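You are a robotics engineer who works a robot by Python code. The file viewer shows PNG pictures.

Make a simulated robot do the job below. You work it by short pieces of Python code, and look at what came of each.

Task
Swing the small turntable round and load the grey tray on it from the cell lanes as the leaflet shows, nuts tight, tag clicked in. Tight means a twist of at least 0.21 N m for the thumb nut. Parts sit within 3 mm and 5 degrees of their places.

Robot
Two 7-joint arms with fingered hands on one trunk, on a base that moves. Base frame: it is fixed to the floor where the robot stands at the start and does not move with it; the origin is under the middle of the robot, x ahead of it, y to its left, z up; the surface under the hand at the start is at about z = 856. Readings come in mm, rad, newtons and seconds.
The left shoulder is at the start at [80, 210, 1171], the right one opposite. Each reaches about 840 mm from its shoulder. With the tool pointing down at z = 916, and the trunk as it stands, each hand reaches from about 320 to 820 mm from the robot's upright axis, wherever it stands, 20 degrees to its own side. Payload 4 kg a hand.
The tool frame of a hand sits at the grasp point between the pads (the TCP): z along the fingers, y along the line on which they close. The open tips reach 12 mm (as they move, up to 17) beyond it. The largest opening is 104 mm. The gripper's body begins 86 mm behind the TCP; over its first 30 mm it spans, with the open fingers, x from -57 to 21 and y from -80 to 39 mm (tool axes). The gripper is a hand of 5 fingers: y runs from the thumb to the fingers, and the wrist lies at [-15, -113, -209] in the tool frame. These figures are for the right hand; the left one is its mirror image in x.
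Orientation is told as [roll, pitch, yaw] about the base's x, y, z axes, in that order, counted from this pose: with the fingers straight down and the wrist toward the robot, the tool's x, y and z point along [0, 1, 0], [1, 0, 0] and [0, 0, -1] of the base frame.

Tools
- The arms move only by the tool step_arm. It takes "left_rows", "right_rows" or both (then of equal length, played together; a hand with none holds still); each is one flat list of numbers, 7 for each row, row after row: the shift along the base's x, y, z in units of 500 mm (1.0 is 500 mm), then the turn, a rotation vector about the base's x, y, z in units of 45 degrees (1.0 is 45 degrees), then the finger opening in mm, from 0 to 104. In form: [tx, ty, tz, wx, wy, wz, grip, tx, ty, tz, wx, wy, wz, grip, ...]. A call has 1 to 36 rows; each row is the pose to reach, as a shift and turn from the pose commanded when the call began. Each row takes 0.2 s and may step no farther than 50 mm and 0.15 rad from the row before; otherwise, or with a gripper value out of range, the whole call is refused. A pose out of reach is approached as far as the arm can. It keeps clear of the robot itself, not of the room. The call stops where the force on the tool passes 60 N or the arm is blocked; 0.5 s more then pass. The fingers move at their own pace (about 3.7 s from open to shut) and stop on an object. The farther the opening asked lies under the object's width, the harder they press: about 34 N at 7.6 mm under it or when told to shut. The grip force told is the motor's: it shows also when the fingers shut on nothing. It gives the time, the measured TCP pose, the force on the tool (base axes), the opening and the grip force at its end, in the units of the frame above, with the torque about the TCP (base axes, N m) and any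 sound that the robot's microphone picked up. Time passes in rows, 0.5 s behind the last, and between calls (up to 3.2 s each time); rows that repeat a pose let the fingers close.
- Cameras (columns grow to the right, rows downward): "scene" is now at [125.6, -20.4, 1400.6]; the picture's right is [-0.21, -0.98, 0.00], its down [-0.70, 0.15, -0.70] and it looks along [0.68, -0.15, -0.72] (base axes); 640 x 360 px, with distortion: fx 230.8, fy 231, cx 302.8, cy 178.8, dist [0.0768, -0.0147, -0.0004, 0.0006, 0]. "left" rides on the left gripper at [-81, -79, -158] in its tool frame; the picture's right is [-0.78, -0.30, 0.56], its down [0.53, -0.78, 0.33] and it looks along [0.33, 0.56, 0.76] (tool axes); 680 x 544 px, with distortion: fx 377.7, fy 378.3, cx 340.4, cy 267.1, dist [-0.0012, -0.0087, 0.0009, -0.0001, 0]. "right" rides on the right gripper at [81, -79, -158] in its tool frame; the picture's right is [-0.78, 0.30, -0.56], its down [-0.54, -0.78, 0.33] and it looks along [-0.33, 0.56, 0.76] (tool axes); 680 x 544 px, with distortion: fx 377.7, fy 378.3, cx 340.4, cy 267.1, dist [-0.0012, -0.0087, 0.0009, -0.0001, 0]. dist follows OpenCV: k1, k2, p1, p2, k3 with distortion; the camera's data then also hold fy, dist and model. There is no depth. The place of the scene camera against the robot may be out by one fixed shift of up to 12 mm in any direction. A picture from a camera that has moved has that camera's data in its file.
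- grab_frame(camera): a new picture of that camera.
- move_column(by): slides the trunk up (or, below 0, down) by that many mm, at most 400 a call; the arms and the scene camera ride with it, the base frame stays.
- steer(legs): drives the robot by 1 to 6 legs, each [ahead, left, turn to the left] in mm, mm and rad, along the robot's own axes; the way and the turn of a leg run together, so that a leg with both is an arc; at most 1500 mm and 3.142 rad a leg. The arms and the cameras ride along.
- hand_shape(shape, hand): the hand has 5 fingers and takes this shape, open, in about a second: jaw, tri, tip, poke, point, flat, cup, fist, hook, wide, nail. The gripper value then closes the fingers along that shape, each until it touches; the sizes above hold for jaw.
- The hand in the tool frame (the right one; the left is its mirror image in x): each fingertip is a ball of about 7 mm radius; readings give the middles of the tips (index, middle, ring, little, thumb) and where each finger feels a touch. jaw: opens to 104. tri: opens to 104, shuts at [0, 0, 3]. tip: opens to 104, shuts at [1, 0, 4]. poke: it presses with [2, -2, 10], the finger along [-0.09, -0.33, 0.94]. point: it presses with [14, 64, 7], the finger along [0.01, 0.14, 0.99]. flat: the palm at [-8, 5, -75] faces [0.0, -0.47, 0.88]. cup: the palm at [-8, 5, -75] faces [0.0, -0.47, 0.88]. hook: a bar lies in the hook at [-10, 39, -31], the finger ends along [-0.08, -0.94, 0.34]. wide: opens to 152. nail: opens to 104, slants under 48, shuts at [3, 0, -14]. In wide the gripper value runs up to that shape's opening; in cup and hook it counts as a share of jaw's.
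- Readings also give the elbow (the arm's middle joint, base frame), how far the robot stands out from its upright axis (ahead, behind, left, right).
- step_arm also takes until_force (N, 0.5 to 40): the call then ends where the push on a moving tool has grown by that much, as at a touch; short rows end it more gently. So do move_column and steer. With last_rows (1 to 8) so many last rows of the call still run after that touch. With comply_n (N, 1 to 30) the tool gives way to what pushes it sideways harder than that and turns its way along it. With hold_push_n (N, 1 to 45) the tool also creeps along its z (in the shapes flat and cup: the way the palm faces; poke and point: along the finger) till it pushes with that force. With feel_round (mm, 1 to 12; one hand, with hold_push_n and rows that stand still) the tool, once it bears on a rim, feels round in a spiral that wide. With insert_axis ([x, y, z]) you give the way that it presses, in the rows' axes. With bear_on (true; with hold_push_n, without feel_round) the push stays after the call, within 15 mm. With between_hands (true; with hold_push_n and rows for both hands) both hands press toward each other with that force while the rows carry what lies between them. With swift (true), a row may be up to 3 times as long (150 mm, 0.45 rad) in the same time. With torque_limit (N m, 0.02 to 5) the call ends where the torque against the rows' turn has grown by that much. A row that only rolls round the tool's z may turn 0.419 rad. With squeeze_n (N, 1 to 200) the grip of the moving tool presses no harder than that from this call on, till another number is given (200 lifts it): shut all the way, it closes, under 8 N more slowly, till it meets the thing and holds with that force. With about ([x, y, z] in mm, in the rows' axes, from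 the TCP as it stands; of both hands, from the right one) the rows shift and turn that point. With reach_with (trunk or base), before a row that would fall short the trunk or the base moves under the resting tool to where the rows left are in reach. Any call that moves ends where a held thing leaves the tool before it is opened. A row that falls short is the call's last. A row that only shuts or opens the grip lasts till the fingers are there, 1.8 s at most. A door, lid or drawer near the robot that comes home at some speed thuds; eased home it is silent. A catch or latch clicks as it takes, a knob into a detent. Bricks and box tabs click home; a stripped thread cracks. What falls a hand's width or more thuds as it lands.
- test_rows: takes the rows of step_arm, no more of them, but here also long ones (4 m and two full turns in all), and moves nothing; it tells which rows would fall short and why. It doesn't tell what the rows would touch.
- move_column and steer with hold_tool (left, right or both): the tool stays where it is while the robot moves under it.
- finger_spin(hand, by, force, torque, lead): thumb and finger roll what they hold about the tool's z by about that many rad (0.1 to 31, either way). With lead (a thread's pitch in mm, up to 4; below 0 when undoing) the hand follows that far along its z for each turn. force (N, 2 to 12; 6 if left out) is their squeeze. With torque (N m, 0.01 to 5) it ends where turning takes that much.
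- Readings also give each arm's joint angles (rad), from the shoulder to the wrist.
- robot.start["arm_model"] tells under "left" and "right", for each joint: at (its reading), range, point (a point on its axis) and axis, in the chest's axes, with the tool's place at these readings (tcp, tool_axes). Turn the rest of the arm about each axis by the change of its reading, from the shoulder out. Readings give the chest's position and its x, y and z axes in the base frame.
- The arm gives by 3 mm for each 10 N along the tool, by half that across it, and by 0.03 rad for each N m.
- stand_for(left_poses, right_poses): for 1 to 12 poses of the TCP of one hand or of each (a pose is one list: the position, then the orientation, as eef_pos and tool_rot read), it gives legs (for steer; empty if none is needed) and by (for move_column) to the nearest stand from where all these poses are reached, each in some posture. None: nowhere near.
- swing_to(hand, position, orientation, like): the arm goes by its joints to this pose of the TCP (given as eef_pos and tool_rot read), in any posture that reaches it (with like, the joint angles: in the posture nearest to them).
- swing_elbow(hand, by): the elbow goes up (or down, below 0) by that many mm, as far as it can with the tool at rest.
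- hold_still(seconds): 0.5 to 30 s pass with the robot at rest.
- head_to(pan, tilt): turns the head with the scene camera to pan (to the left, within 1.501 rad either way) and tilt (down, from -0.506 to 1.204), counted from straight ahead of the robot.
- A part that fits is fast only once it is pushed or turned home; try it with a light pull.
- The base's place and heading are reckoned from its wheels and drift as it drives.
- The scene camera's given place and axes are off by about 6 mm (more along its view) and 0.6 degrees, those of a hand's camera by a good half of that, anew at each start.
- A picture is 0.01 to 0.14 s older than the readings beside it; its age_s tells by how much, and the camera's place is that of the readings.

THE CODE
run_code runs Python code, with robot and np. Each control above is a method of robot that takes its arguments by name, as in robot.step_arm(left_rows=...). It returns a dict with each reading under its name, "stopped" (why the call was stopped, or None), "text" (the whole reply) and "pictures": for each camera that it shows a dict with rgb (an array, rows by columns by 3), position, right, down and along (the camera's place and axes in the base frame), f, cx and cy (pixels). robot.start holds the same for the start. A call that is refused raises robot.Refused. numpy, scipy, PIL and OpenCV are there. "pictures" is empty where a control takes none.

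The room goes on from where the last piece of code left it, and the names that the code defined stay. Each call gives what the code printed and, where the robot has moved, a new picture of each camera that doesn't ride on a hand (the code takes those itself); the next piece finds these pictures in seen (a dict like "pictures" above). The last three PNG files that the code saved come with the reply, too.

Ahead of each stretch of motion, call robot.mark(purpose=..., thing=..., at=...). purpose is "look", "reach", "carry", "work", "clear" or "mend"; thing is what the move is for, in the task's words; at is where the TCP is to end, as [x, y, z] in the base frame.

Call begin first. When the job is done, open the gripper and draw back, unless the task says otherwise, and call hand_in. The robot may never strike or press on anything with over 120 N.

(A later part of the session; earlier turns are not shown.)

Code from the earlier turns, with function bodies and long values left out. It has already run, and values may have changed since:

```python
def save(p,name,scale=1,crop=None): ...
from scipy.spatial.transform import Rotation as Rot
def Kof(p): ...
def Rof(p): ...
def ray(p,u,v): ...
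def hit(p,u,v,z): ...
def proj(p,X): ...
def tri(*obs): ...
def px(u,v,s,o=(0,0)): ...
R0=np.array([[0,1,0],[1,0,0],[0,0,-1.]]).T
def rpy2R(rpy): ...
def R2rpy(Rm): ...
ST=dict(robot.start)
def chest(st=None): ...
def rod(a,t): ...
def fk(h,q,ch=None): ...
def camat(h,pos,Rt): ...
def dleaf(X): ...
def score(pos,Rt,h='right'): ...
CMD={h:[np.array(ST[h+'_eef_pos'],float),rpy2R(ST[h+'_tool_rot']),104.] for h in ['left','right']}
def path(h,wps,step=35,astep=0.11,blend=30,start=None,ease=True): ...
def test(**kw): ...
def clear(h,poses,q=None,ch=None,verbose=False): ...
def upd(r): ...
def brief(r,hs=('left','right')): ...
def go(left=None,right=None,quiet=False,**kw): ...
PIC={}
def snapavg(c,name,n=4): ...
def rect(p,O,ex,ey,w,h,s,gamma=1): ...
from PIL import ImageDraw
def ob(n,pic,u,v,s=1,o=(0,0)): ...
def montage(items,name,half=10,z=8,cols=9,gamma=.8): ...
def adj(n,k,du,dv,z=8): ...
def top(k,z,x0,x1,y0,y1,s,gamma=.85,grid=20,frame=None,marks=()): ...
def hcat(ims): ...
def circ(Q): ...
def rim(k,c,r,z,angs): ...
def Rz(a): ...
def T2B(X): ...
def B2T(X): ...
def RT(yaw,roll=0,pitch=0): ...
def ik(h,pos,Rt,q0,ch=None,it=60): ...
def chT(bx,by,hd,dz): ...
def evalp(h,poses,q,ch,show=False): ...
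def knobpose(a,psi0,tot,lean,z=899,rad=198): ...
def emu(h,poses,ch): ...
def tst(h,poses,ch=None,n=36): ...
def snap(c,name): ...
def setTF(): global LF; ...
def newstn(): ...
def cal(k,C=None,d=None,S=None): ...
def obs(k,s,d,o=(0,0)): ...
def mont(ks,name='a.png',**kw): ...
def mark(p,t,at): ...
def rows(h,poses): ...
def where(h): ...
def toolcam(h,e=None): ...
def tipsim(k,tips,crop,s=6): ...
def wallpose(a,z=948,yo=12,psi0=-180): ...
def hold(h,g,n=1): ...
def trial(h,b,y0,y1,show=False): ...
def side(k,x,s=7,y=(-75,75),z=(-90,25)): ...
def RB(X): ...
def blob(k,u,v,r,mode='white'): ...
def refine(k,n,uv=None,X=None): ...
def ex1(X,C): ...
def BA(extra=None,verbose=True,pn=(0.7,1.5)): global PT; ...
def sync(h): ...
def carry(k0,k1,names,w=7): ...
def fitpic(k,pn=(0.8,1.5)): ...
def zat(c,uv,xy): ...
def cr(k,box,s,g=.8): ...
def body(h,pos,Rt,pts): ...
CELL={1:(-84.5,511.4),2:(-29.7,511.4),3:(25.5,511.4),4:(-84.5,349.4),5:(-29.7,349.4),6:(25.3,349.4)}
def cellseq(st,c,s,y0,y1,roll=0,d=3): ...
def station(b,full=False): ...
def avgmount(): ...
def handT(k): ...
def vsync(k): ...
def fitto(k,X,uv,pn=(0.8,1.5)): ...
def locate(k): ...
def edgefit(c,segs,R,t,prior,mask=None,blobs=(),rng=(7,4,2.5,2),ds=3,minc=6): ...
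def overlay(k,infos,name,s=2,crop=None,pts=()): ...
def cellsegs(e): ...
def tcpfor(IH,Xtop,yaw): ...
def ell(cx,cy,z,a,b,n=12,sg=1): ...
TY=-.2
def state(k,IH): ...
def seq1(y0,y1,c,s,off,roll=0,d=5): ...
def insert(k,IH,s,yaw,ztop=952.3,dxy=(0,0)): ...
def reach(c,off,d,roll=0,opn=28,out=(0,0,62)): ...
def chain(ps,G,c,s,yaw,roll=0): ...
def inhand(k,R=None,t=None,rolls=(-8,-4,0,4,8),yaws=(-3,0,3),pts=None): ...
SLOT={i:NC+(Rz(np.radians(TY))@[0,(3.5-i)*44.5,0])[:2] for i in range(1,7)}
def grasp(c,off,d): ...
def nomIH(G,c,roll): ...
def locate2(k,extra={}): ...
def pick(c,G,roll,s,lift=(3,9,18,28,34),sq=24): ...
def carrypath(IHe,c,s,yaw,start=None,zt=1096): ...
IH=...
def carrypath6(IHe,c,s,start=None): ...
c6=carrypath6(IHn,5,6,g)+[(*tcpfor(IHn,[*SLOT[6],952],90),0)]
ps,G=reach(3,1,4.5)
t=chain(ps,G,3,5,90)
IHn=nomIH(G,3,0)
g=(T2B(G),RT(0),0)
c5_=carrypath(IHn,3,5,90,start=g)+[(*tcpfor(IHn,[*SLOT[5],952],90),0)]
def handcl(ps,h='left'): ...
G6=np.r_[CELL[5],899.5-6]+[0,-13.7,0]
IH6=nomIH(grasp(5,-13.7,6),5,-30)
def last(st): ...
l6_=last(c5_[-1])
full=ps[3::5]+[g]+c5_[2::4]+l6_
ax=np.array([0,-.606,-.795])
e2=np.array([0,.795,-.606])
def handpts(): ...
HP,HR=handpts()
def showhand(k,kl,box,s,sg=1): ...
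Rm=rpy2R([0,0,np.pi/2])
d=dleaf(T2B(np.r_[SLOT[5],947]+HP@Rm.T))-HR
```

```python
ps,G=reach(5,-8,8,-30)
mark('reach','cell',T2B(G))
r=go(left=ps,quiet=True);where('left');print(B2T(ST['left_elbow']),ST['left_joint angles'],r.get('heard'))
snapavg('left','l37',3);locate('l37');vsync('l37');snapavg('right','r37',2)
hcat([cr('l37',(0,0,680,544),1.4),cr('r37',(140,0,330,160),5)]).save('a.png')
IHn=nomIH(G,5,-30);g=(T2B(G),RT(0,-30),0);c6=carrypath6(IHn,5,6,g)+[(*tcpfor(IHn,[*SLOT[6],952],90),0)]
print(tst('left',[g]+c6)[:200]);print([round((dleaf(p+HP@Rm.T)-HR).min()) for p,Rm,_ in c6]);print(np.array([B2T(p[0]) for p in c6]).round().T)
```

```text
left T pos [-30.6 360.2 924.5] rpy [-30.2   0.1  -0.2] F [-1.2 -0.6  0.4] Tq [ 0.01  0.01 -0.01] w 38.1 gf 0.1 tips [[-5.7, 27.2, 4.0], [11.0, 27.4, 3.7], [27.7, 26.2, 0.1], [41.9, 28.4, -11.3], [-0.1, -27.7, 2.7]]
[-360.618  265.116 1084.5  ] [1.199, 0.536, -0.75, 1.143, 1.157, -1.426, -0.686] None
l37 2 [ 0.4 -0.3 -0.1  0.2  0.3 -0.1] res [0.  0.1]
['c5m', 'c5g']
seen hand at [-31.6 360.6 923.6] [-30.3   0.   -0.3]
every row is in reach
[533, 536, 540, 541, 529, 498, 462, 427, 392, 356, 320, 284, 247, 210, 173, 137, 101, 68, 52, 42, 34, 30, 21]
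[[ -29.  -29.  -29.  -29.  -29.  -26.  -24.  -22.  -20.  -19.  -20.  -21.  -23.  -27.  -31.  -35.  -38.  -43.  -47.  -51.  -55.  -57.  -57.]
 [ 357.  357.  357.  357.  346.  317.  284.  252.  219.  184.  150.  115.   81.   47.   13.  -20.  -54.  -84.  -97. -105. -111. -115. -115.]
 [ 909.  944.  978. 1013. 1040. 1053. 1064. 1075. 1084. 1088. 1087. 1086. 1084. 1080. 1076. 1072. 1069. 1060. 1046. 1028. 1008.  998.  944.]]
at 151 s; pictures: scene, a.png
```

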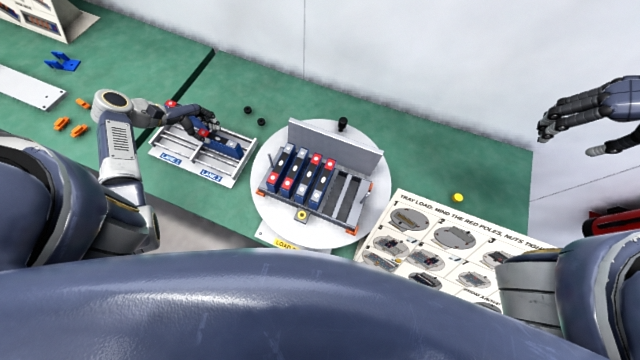

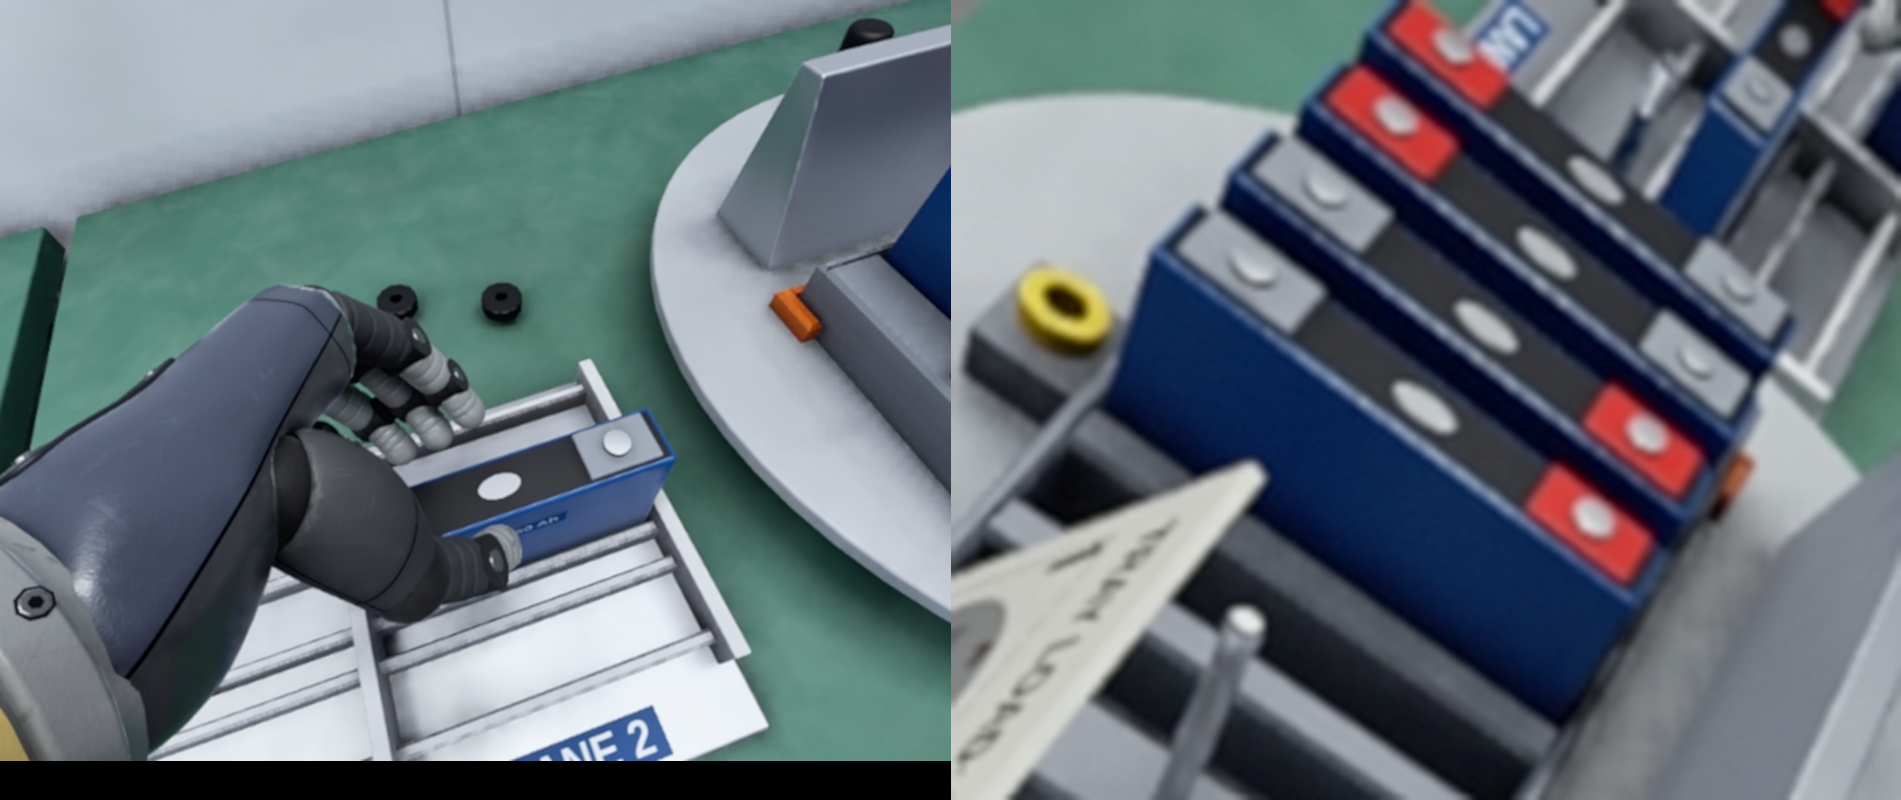

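```python
pick(5,G,-30,6,sq=26)
snap('left','l38');IH=inhand('l38',*IHn)
e=Rot.from_matrix(R0@IH[0]).as_euler('xyz',degrees=True);IHe=(R0.T@Rot.from_euler('xyz',[e[0],0,e[2]*.6],degrees=True).as_matrix(),IH[1]*[1,.5,1])
ps=carrypath6(IHe,5,6);t=tst('left',ps+[tcpfor(IHe,[*SLOT[6],952],90)]);cl=min((dleaf(p+HP@Rm.T)-HR).min() for p,Rm,_ in ps);print(t,cl)
if t.startswith('every') and ST['left_wrist_force'][2]<-6 and abs(e[0]-31)<5 and cl>20:
    r=go(left=ps,quiet=True);where('left');print(B2T(ST['left_elbow']),ST['left_joint angles'])
    for c,n in (('left','l39'),('right','r39')): snapavg(c,n,2)
    IH=inhand('l39',*IHe);locate2('l39');state('l39',IH);overlay('l39',[IH[2]],'l.png',2);save(PIC['r39'],'r.png',3,(0,0,400,260))
```

```text
left T pos [-28.2 355.5 892.1] rpy [-30.1   0.1   0.1] F [-0.2  0.5  0.1] Tq [-0.03 -0.1  -0.19] w 20.0 gf 25.6 tips [[-5.5, 16.7, 3.6], [11.9, 17.0, 3.1], [27.1, 16.9, -0.2], [42.2, 16.0, -11.7], [0.1, -19.9, 3.5]]
left T pos [-27.7 356.7 926.3] rpy [-30.2   0.2   0.2] F [ 0.4  0.8 -8.6] Tq [ 0.02 -0.01  0.  ] w 17.7 gf 26.1 tips [[-5.5, 16.7, 3.6], [12.5, 16.7, 4.2], [27.1, 16.9, -0.2], [41.8, 15.2, -12.2], [-1.3, -19.4, 2.8]]
l38 cell in tool [-10.   -0.1  -2. ] rpy [32.3  0.4  3.6] 143 160 0.22
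every row is in reach 30.675560427931657
left T pos [ -54.3 -116.5 1000.8] rpy [-32.   -1.2  88.3] F [ 0.4  0.1 -8.6] Tq [0.01 0.02 0.  ] w 16.6 gf 25.9 tips [[-6.6, 17.0, 5.4], [10.6, 17.5, 3.7], [28.5, 17.4, -0.3], [41.3, 16.4, -12.3], [0.1, -19.3, 2.8]]
[-401.119  -34.936 1099.2  ] [1.168, -0.627, -2.182, 1.375, -1.368, -1.778, 2.313]
l39 cell in tool [-9.6 -0.8 -1.4] rpy [32.9  0.5  1.5] 151 160 0.22
l39 3 [ 0.8 -1.7 -0.6  1.7  0.8  0.1] res [0.3 0.1 1.3]
hand [ -53.7 -116.8 1000.8] cell top [ -46.4 -117.9 1007.1] [ 0.9  0.1 89.3] bottom [ -47.8 -118.   916.1]
at 162 s; pictures: scene, l.png, r.png
```

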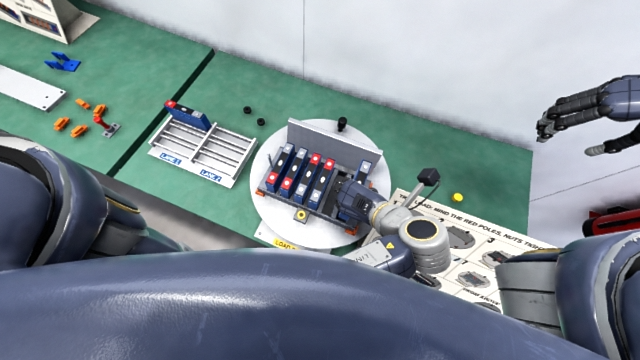

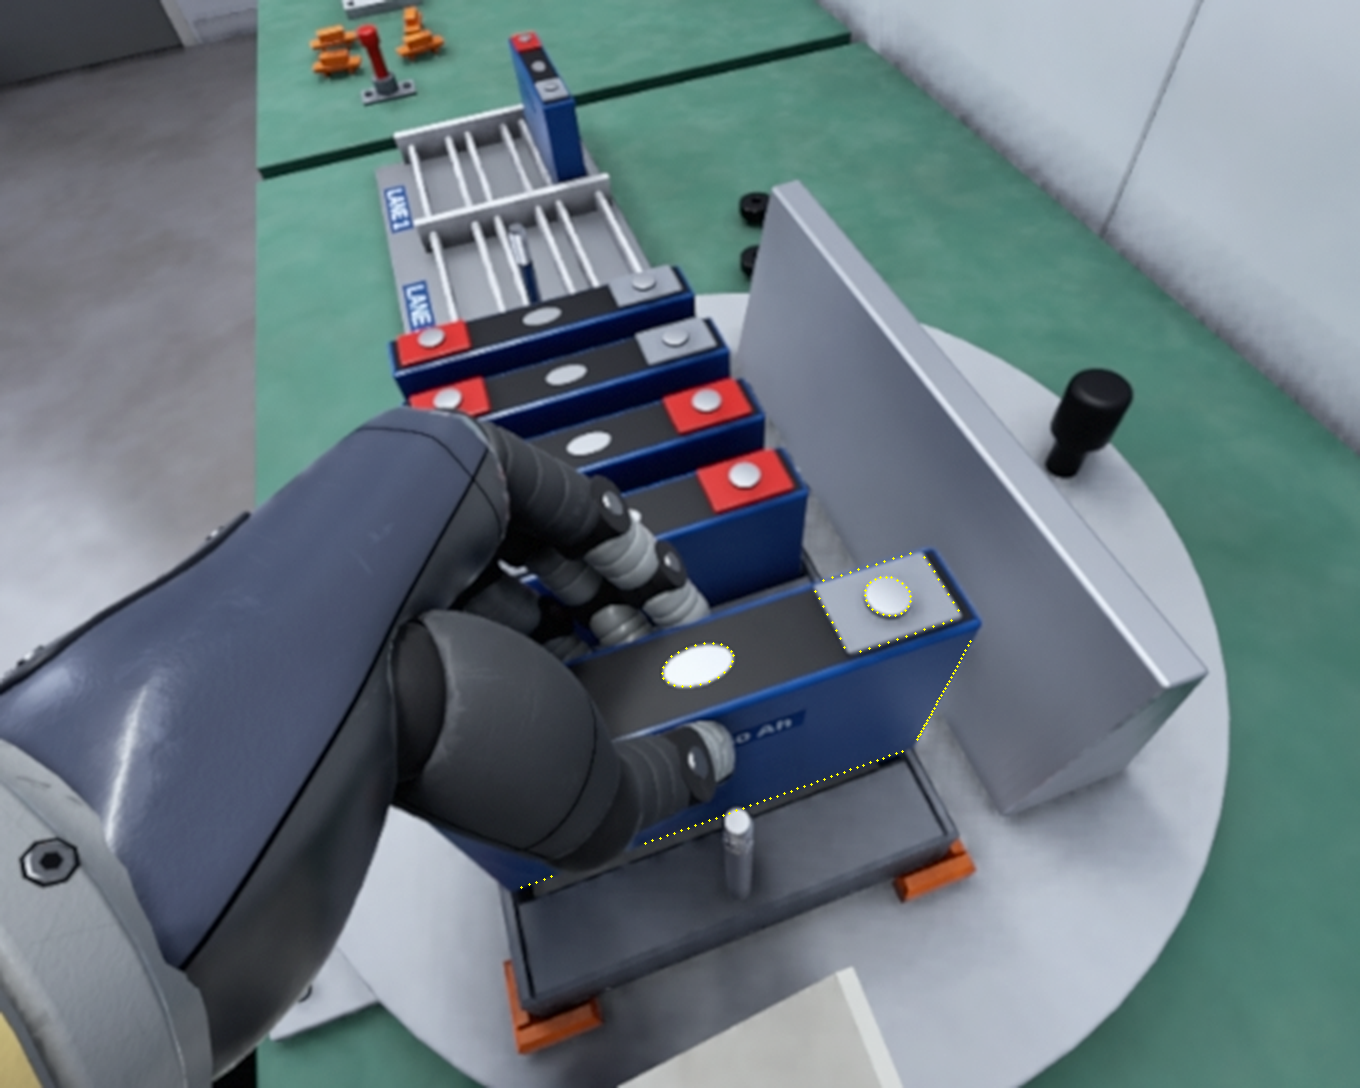

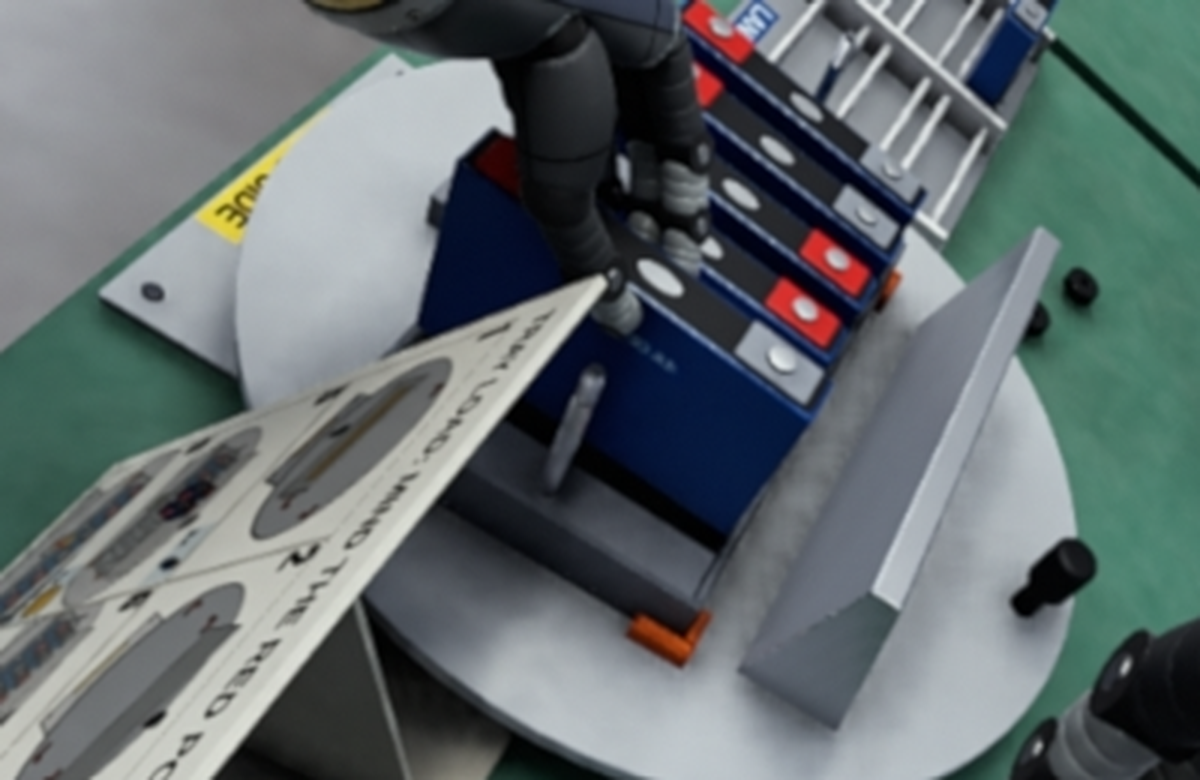

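```python
locate2('l39',dict(SR=(737,822),SL=(518,229),c3m=(539,66)));state('l39',IH)
c=cal('l39');print('leaflet corner',hit(c,*px(838,973,2),1066),hit(c,*px(851,967,2),1064),'tray',hit(c,*px(958,838,2),893),hit(c,*px(523,1015,2),893))
p,Rm=tcpfor(IH,[*SLOT[6],951.5],90+TY);print('leaflet gap',(dleaf(p+HP@Rm.T)-HR).min())
th=B2T(p+np.array([[0,-19,3],[0,-24,-10],[0,-30,-22],[0,-34,-35]])@Rm.T);print('thumb to stud axis',np.linalg.norm(th[:,:2]-PT['SR'][:2],axis=1),th[:,2])
if (dleaf(p+HP@Rm.T)-HR).min()>15:
    r=insert('l39',IH,6,90,ztop=951.3)
    for c,n in (('left','l40'),('right','r40')): snapavg(c,n,2)
    hcat([cr('l40',(200,150,680,544),2),cr('r40',(120,0,350,200),4)]).save('a.png')
```

```text
l39 5 [-0.1 -1.3 -1.2  2.8  0.3  0.5] res [1.2 2.  0.5 0.8 0.4]
hand [ -54.7 -116.9 1001.3] cell top [ -47.4 -118.1 1007.5] [ 0.9 -0.  89.3] bottom [ -48.8 -118.   916.5]
leaflet corner [ -51.803 -194.115 1066.   ] [ -49.587 -193.943 1064.   ] tray [  30.276 -160.58   893.   ] [-130.076 -161.586  893.   ]
leaflet gap 22.2168408581053
thumb to stud axis [18.118 17.617 20.333 26.628] [942.237 953.041 962.984 973.809]
seen hand at [ -54.7 -116.9 1001.3] [-32.   -1.2  88.3]
STOPPED stopped in row 8 (left hand): the force on the tool changed by as much as was asked; the commanded pose now lies on the row's line, as far along as the tool got
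left T pos [ -56.9 -112.7  974.8] rpy [-32.7  -1.3  88.7] F [-0.9  1.7 -8.7] Tq [ 0.02  0.07 -0.03] w 17.4 gf 26.1 tips [[-7.5, 15.4, 4.2], [10.5, 17.2, 4.0], [28.5, 17.4, -0.3], [41.3, 16.4, -12.3], [0.1, -19.3, 2.8]]
at 164 s; pictures: scene, a.png
```

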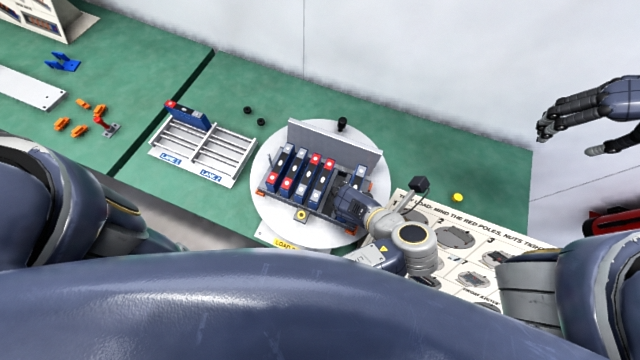

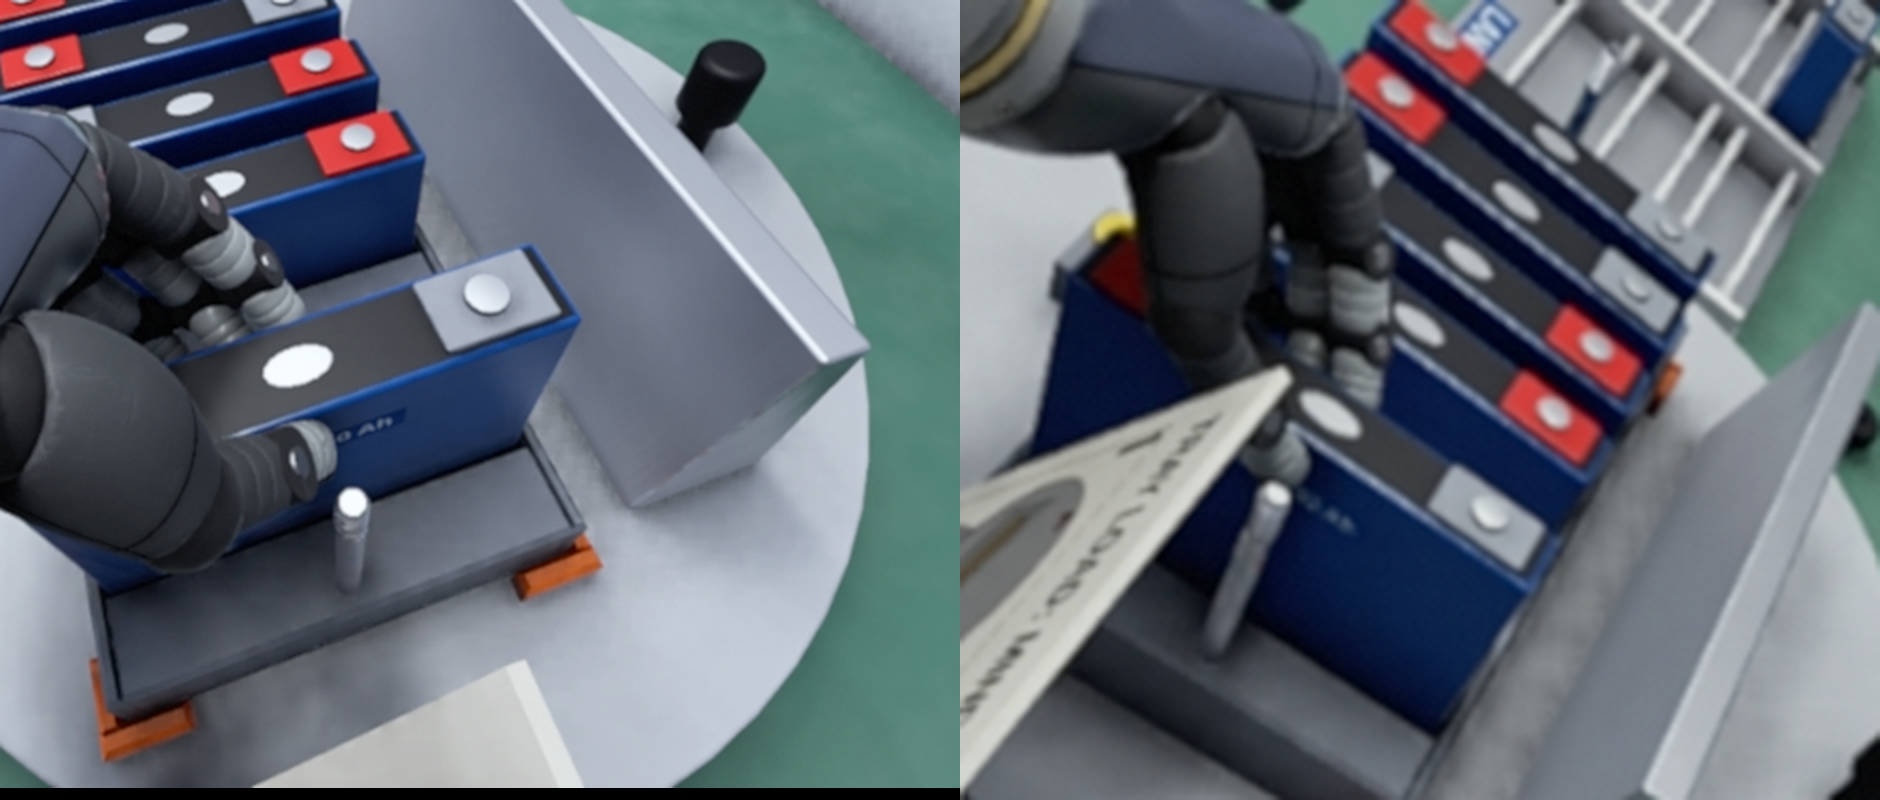

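```python
IH=inhand('l40',*IH[:2],rolls=(0,),yaws=(-1,0,1));locate2('l40',dict(SR=(751,801)));state('l40',IH)
hcat([top('l40',892,-145,45,-175,-85,5,.5,grid=10),top('l39',892,-145,45,-175,-85,5,.5,grid=10),top('l35',892,-145,45,-175,-85,5,.6,grid=10),top('r37',892,-145,45,-175,-85,5,.6,grid=10)]).save('a.png')
```

```text
l40 cell in tool [-10.   -1.   -2.3] rpy [33.6  0.9  2.8] 147 159 0.37
l40 4 [ 0.1  0.3 -0.8  0.7  2.1  1.9] res [0.2 0.1 1.4 0.7]
hand [ -57.3 -113.9  976.2] cell top [ -50.2 -115.2  983.5] [ 0.8  0.9 90.5] bottom [ -51.5 -116.7  892.6]
at 164 s; pictures: a.png
```

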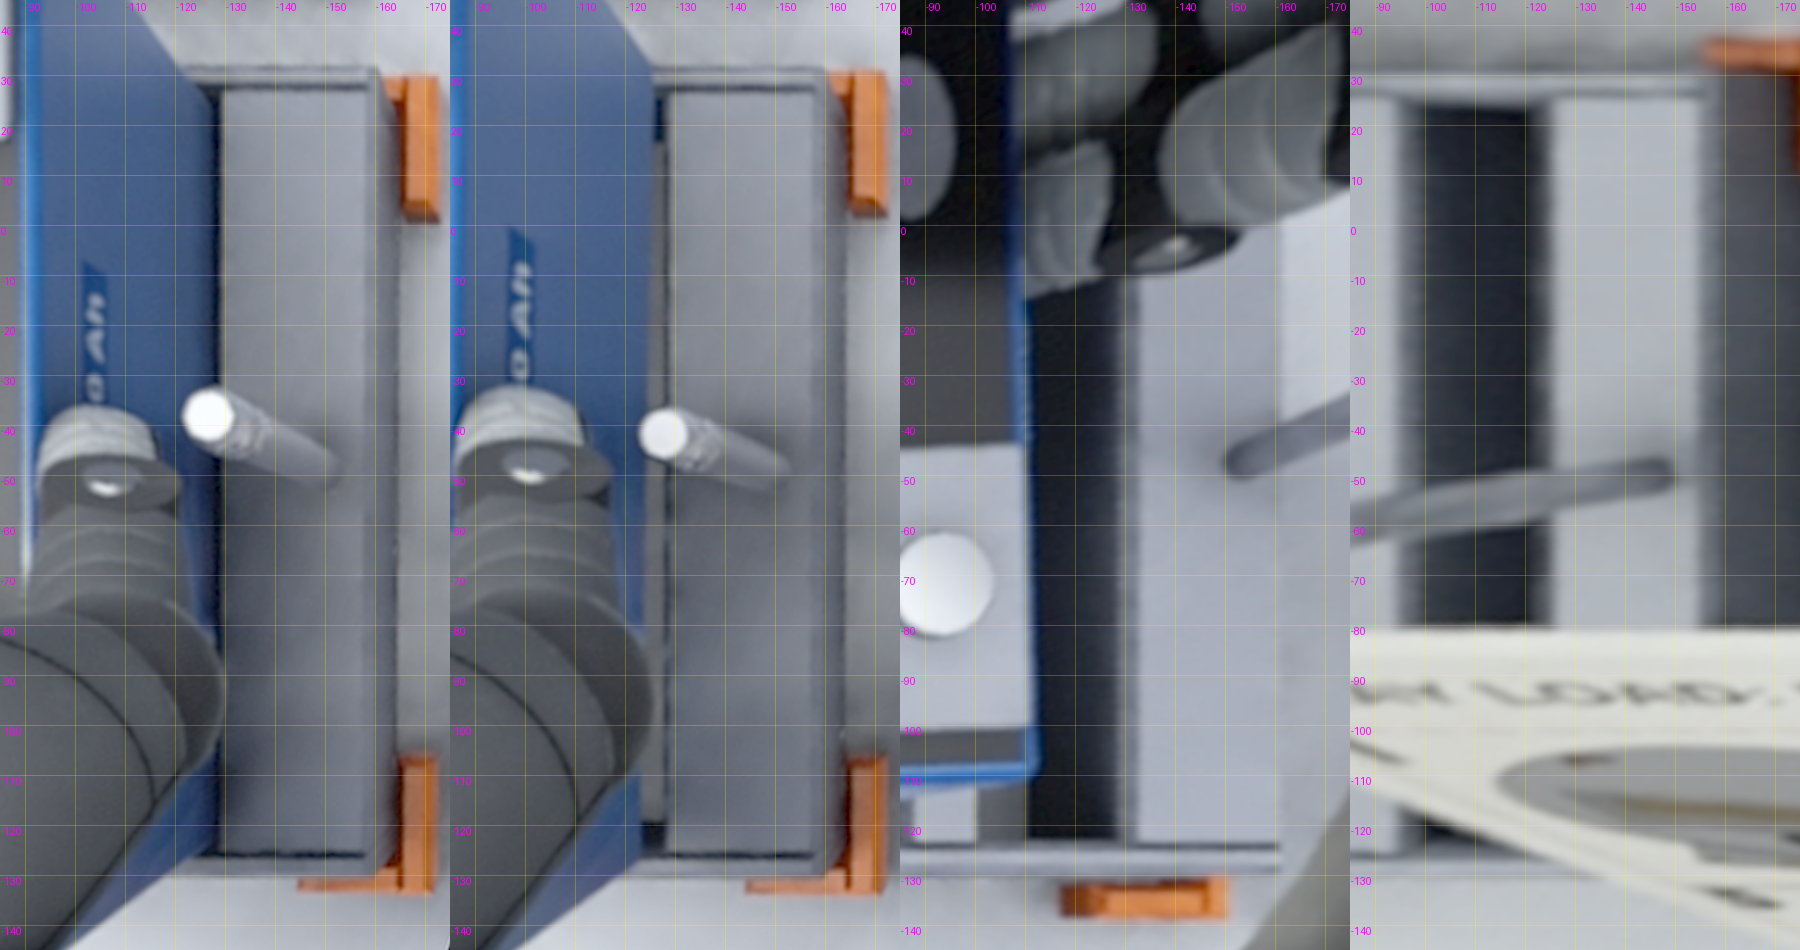

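```python
vsync('l40');S_=SLOT[6]+[0,.3]
r=go(left=path('left',[tcpfor(IH,[*S_,982.5],90+TY),tcpfor(IH,[*S_,970],90+TY)],step=4,astep=.012,ease=False,blend=0),until_force=7,quiet=True);where('left')
if not r['stopped']:
    p,Rm,_=CMD['left'];r=go(left=[(p-[0,0,18.7*f],Rm,0) for f in (.25,.52,.76,.92,1)],quiet=True);where('left');print(ST.get('left_touch'))
for c,n in (('left','l41'),('right','r41')): snapavg(c,n,2)
hcat([cr('l41',(200,150,680,544),2),cr('r41',(120,0,350,200),4)]).save('a.png')
```

```text
seen hand at [ -57.3 -113.9  976.2] [-32.7  -1.4  88.7]
left T pos [ -55.  -111.7  961.7] rpy [-33.7  -1.9  88.3] F [ 0.6 -1.1 -8.6] Tq [-0.08  0.06  0.01] w 17.4 gf 25.8 tips [[-6.3, 16.7, 4.4], [10.5, 17.2, 4.0], [28.5, 17.4, -0.3], [41.3, 16.4, -12.3], [-1.1, -19.1, 3.5]]
left T pos [ -56.8 -111.9  945.2] rpy [-33.9  -2.   88.3] F [0.3 0.8 0.9] Tq [ 0.01  0.08 -0.05] w 17.4 gf 25.7 tips [[-7.4, 17.3, 4.5], [10.5, 17.2, 4.0], [28.6, 15.4, 0.3], [41.3, 16.4, -12.3], [-1.1, -19.1, 3.5]]
[[-7.6, 13.3, 4.4], [9.8, 11.6, 4.1], [27.7, 10.6, -0.1], [41.0, 10.5, -12.6], [-0.4, -15.3, 2.5]]
at 166 s; pictures: scene, a.png
```

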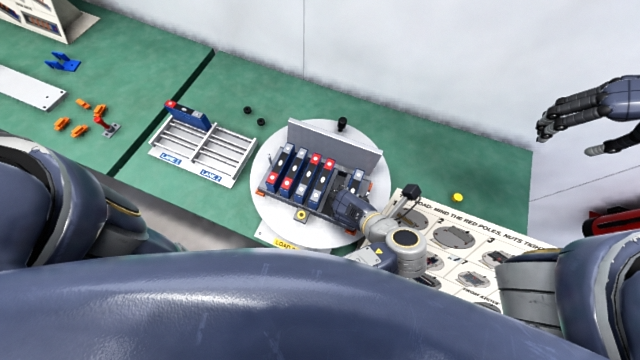

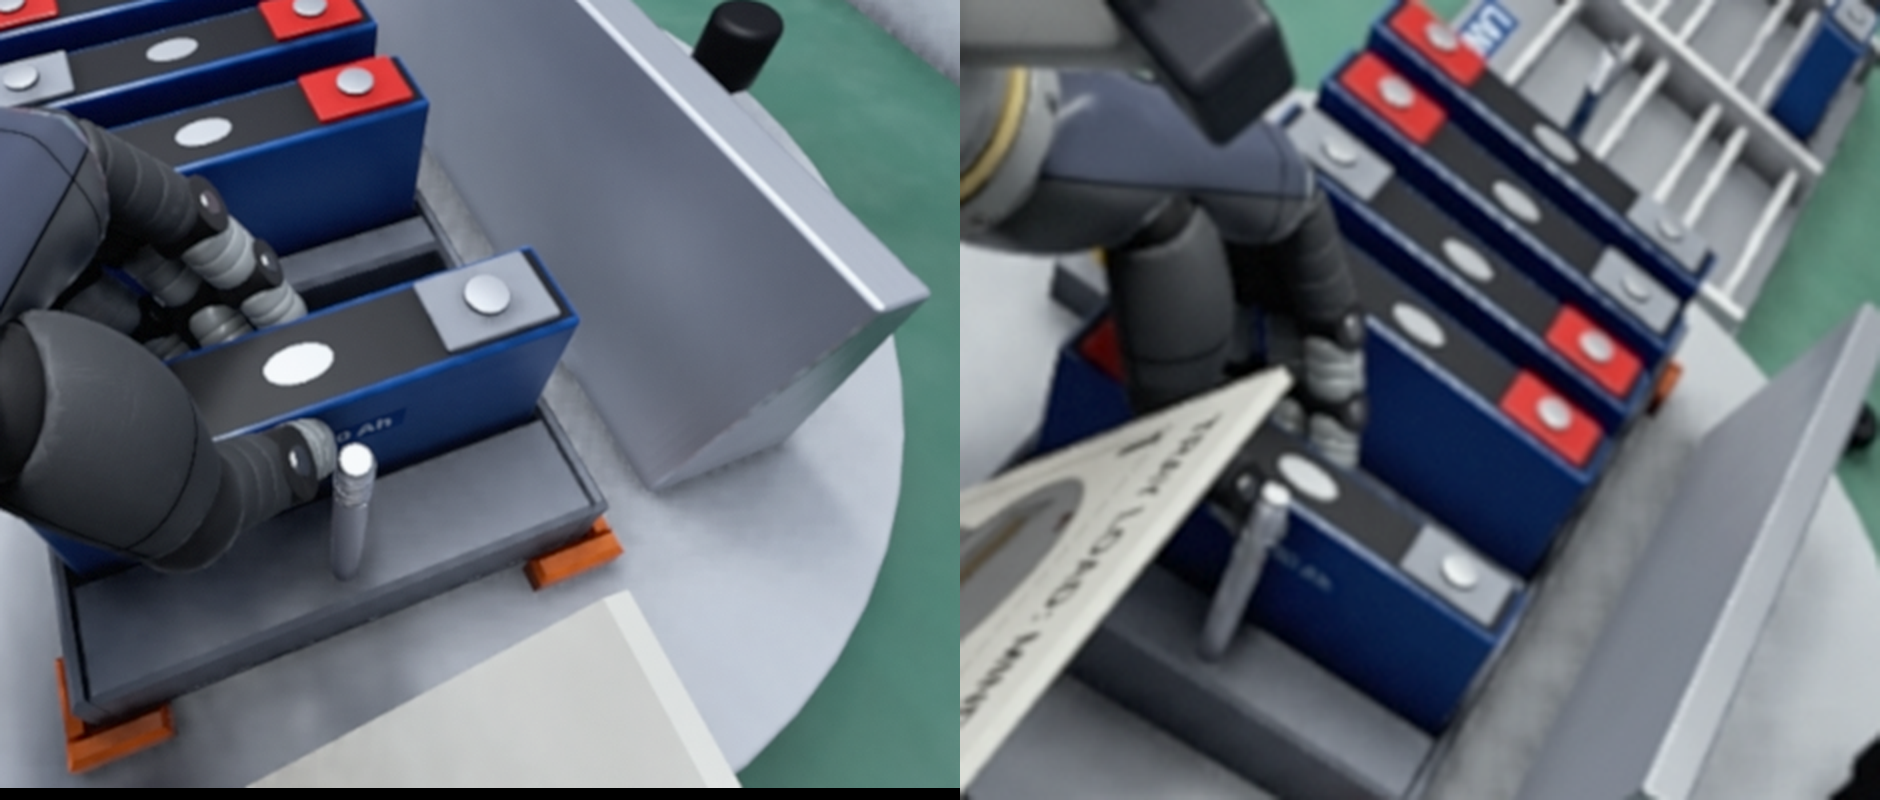

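```python
ps,G=reach(3,1,4.5,out=(-8,1,68));t=chain(ps,G,3,5,90);cl=[round((dleaf(p+HP@Rm.T)-HR).min()) for p,Rm,_ in ps];print(len(ps),t,cl[:12]);print(np.array([B2T(p[0]) for p in ps]).round().T)
if all(x.startswith('every') for x in t) and min(cl)>18:
    mark('reach','cell',T2B(G))
    r=go(left=ps,quiet=True);where('left');print(B2T(ST['left_elbow']),ST['left_joint angles'],r.get('heard'))
    snapavg('left','l42',3);locate('l42');vsync('l42');snapavg('right','r42',2)
    hcat([cr('l42',(0,0,680,544),1.4),cr('r42',(120,0,350,200),4)]).save('a.png')
```

```text
26 ('every row is in reach', 'every row is in reach') [22, 23, 25, 29, 33, 49, 80, 118, 148, 176, 207, 240]
[[ -56.  -57.  -58.  -60.  -62.  -62.  -58.  -53.  -47.  -42.  -37.  -32.  -26.  -21.  -16.  -10.   -5.    0.    5.   11.   16.   21.   25.   26.   26.   26.]
 [-113. -113. -113. -112. -112.  -98.  -68.  -32.    5.   41.   78.  114.  151.  187.  223.  260.  296.  332.  369.  405.  441.  477.  502.  510.  510.  510.]
 [ 944.  948.  957.  971.  992. 1009. 1017. 1020. 1024. 1028. 1032. 1036. 1040. 1043. 1041. 1036. 1031. 1026. 1020. 1015. 1010. 1005.  991.  970.  943.  929.]]
left T pos [ 26.  510.7 927.6] rpy [-0.1 -0.1  0.3] F [ 0.2 -1.1  0. ] Tq [-0.01 -0.   -0.01] w 37.9 gf 0.0 tips [[-6.1, 26.3, 4.8], [10.9, 26.3, 4.4], [27.7, 26.7, -0.4], [42.2, 31.2, -11.6], [-0.5, -27.7, 2.6]]
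[-351.114  389.157 1203.2  ] [1.183, 1.065, -1.47, 0.874, 1.56, -0.799, -0.763] None
l42 2 [-0.9 -0.2  0.6  0.1 -0.5 -0.2] res [0.5 0.8]
['c3m', 'c3g']
seen hand at [ 25.8 512.2 927.9] [-0.1 -0.1  0.3]
at 174 s; pictures: scene, a.png
```

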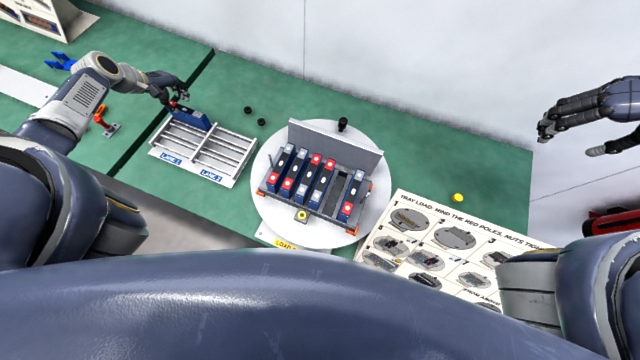

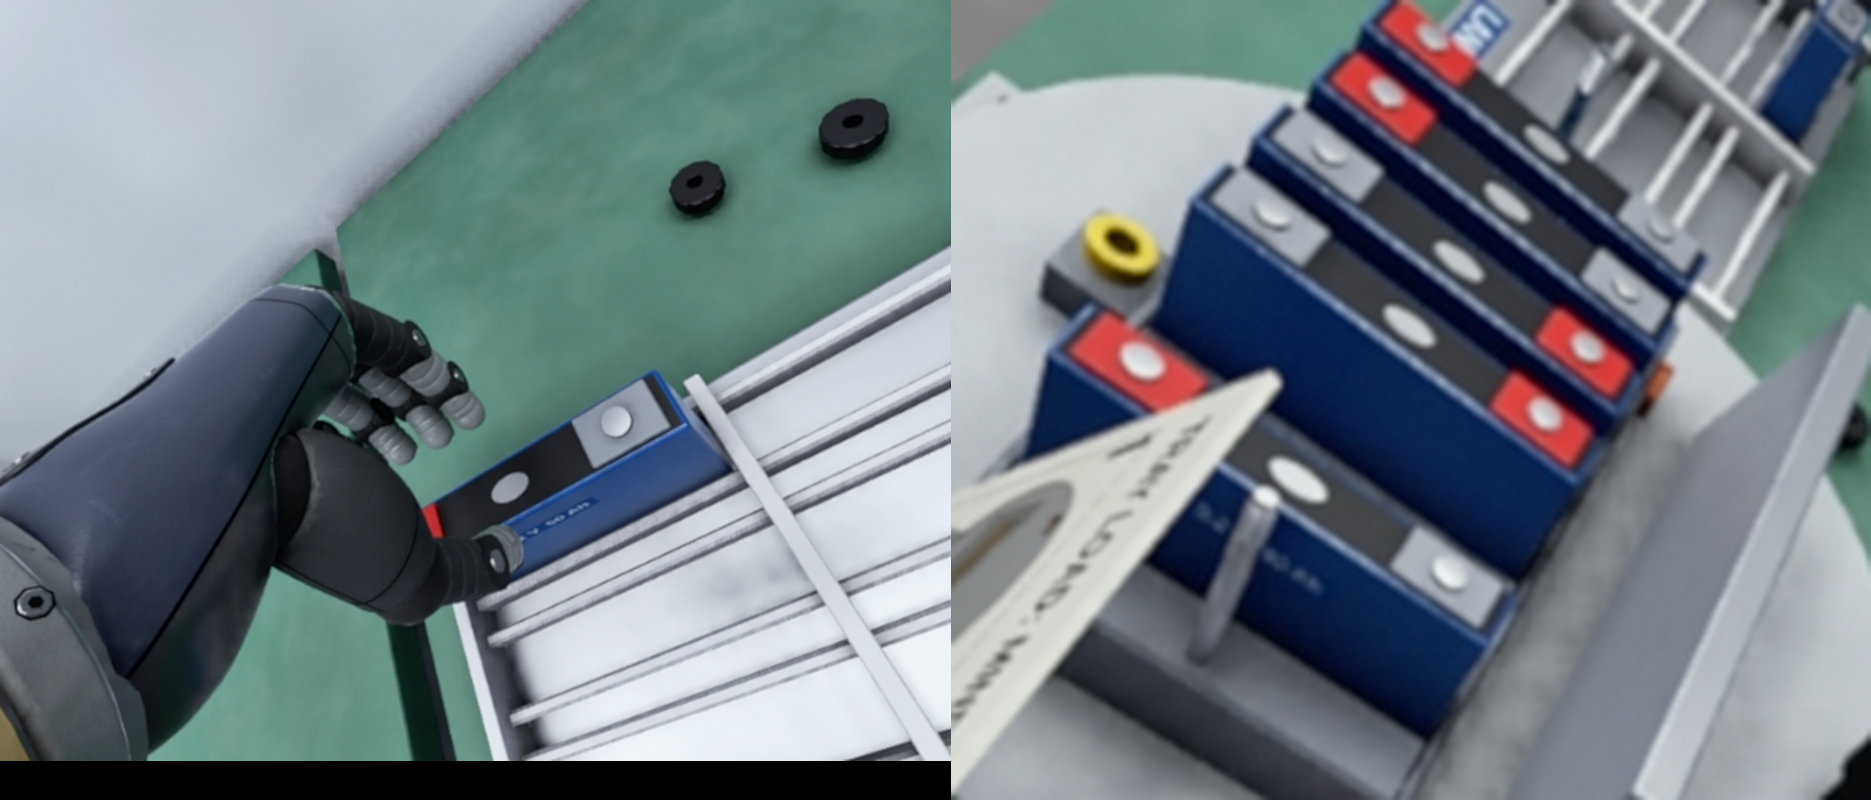

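```python
IHn=nomIH(G,3,0);g=(T2B(G),RT(0),0);c5_=carrypath(IHn,3,5,90,start=g)+[(*tcpfor(IHn,[*SLOT[5],952],90),0)];t=tst('left',[g]+c5_);print(t,[round((dleaf(p+HP@Rm.T)-HR).min()) for p,Rm,_ in c5_][-8:])
if t.startswith('every'):
    pick(3,G,0,5)
    snap('left','l43');IH=inhand('l43',*IHn)
    IHe=(R0.T@Rz(np.radians(1.5)),IH[1]*[1,.5,1])
    ps=carrypath(IHe,3,5,90);t=tst('left',ps+[tcpfor(IHe,[*SLOT[5],952],90)]);print(t)
    if t.startswith('every') and ST['left_wrist_force'][2]<-6 and IH[1][2]<-2.5:
        r=go(left=ps,quiet=True);where('left');print(B2T(ST['left_elbow']),ST['left_joint angles'])
        for c,n in (('left','l44'),('right','r44')): snapavg(c,n,2)
        IH=inhand('l44',*IHn);locate2('l44');state('l44',IH);overlay('l44',[IH[2]],'l.png',2)
```

```text
every row is in reach [165, 130, 98, 83, 74, 68, 60, 27]
left T pos [ 25.6 507.5 895. ] rpy [-0.2  0.2  0. ] F [0.7 0.9 0.3] Tq [-0.   -0.02 -0.13] w 19.6 gf 24.3 tips [[-4.8, 16.7, 3.9], [12.9, 18.6, 3.8], [28.0, 17.6, 0.9], [42.0, 13.4, -11.4], [0.1, -17.9, 3.1]]
left T pos [ 26.4 508.5 929.2] rpy [-0.3  0.6  0.1] F [ 1.2  0.5 -9.7] Tq [-0.03 -0.01 -0.01] w 18.5 gf 23.6 tips [[-4.8, 17.9, 3.8], [11.6, 16.5, 3.5], [26.8, 17.2, 0.8], [42.0, 13.4, -11.4], [-0.5, -17.8, 2.7]]
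l43 cell in tool [ 1.8 -0.  -3. ] rpy [-0.2  0.2  3.5] 145 163 0.22
every row is in reach
left T pos [ -46.8  -70.9 1002.2] rpy [-0.3  0.2 88.4] F [-0.3 -0.3 -7.5] Tq [-0.03 -0.01 -0.01] w 17.8 gf 24.1 tips [[-4.4, 17.6, 3.6], [10.6, 17.4, 4.3], [27.8, 17.4, 0.1], [42.0, 13.4, -11.4], [-0.3, -19.0, 3.2]]
[-352.832  -99.378 1156.8  ] [-1.703, 0.892, 1.159, 1.323, -1.447, -1.861, 1.726]
l44 cell in tool [ 2.6  0.2 -2.4] rpy [-0.4 -0.   1.5] 145 166 0.23
l44 2 [ 1.1 -0.2 -0.2  0.2  1.  -0. ] res [0.6 0.7]
hand [ -45.1  -70.4 1002.5] cell top [ -47.7  -70.1 1004.9] [-0.6  0.1 90. ] bottom [-46.7 -70.3 913.9]
at 187 s; pictures: scene, l.png
```

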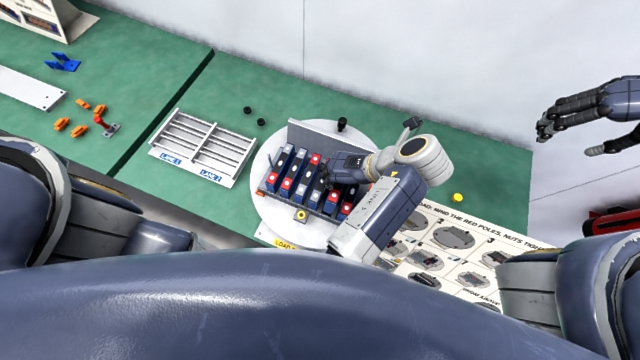

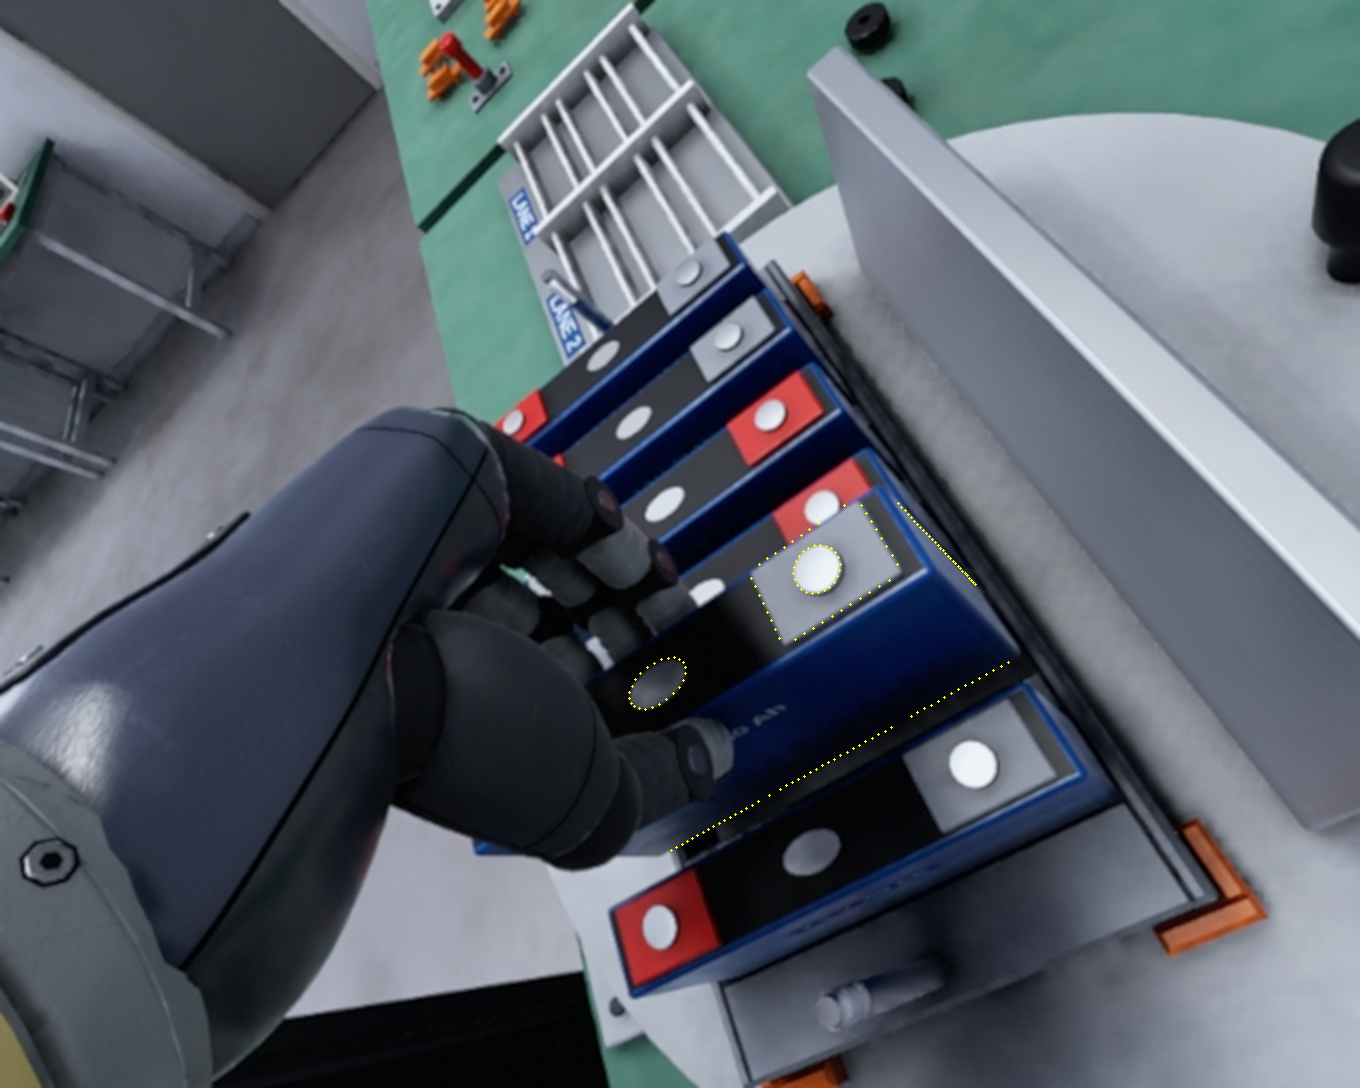

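```python
import inspect
locate2('l44',dict(SL=(551,277),SR=(832,1013),nut1=(866,22)))
state('l44',IH)
overlay('l44',[IH[2]],'a.png',2);
```

```text
l44 5 [-0.4  0.1 -1.4  1.2  0.2  0.7] res [2.4 2.2 0.8 0.7 0.5]
hand [ -46.1  -70.6 1004.1] cell top [ -48.7  -70.4 1006.5] [-0.6  0.1 90. ] bottom [-47.8 -70.5 915.6]
at 187 s; pictures: a.png
```

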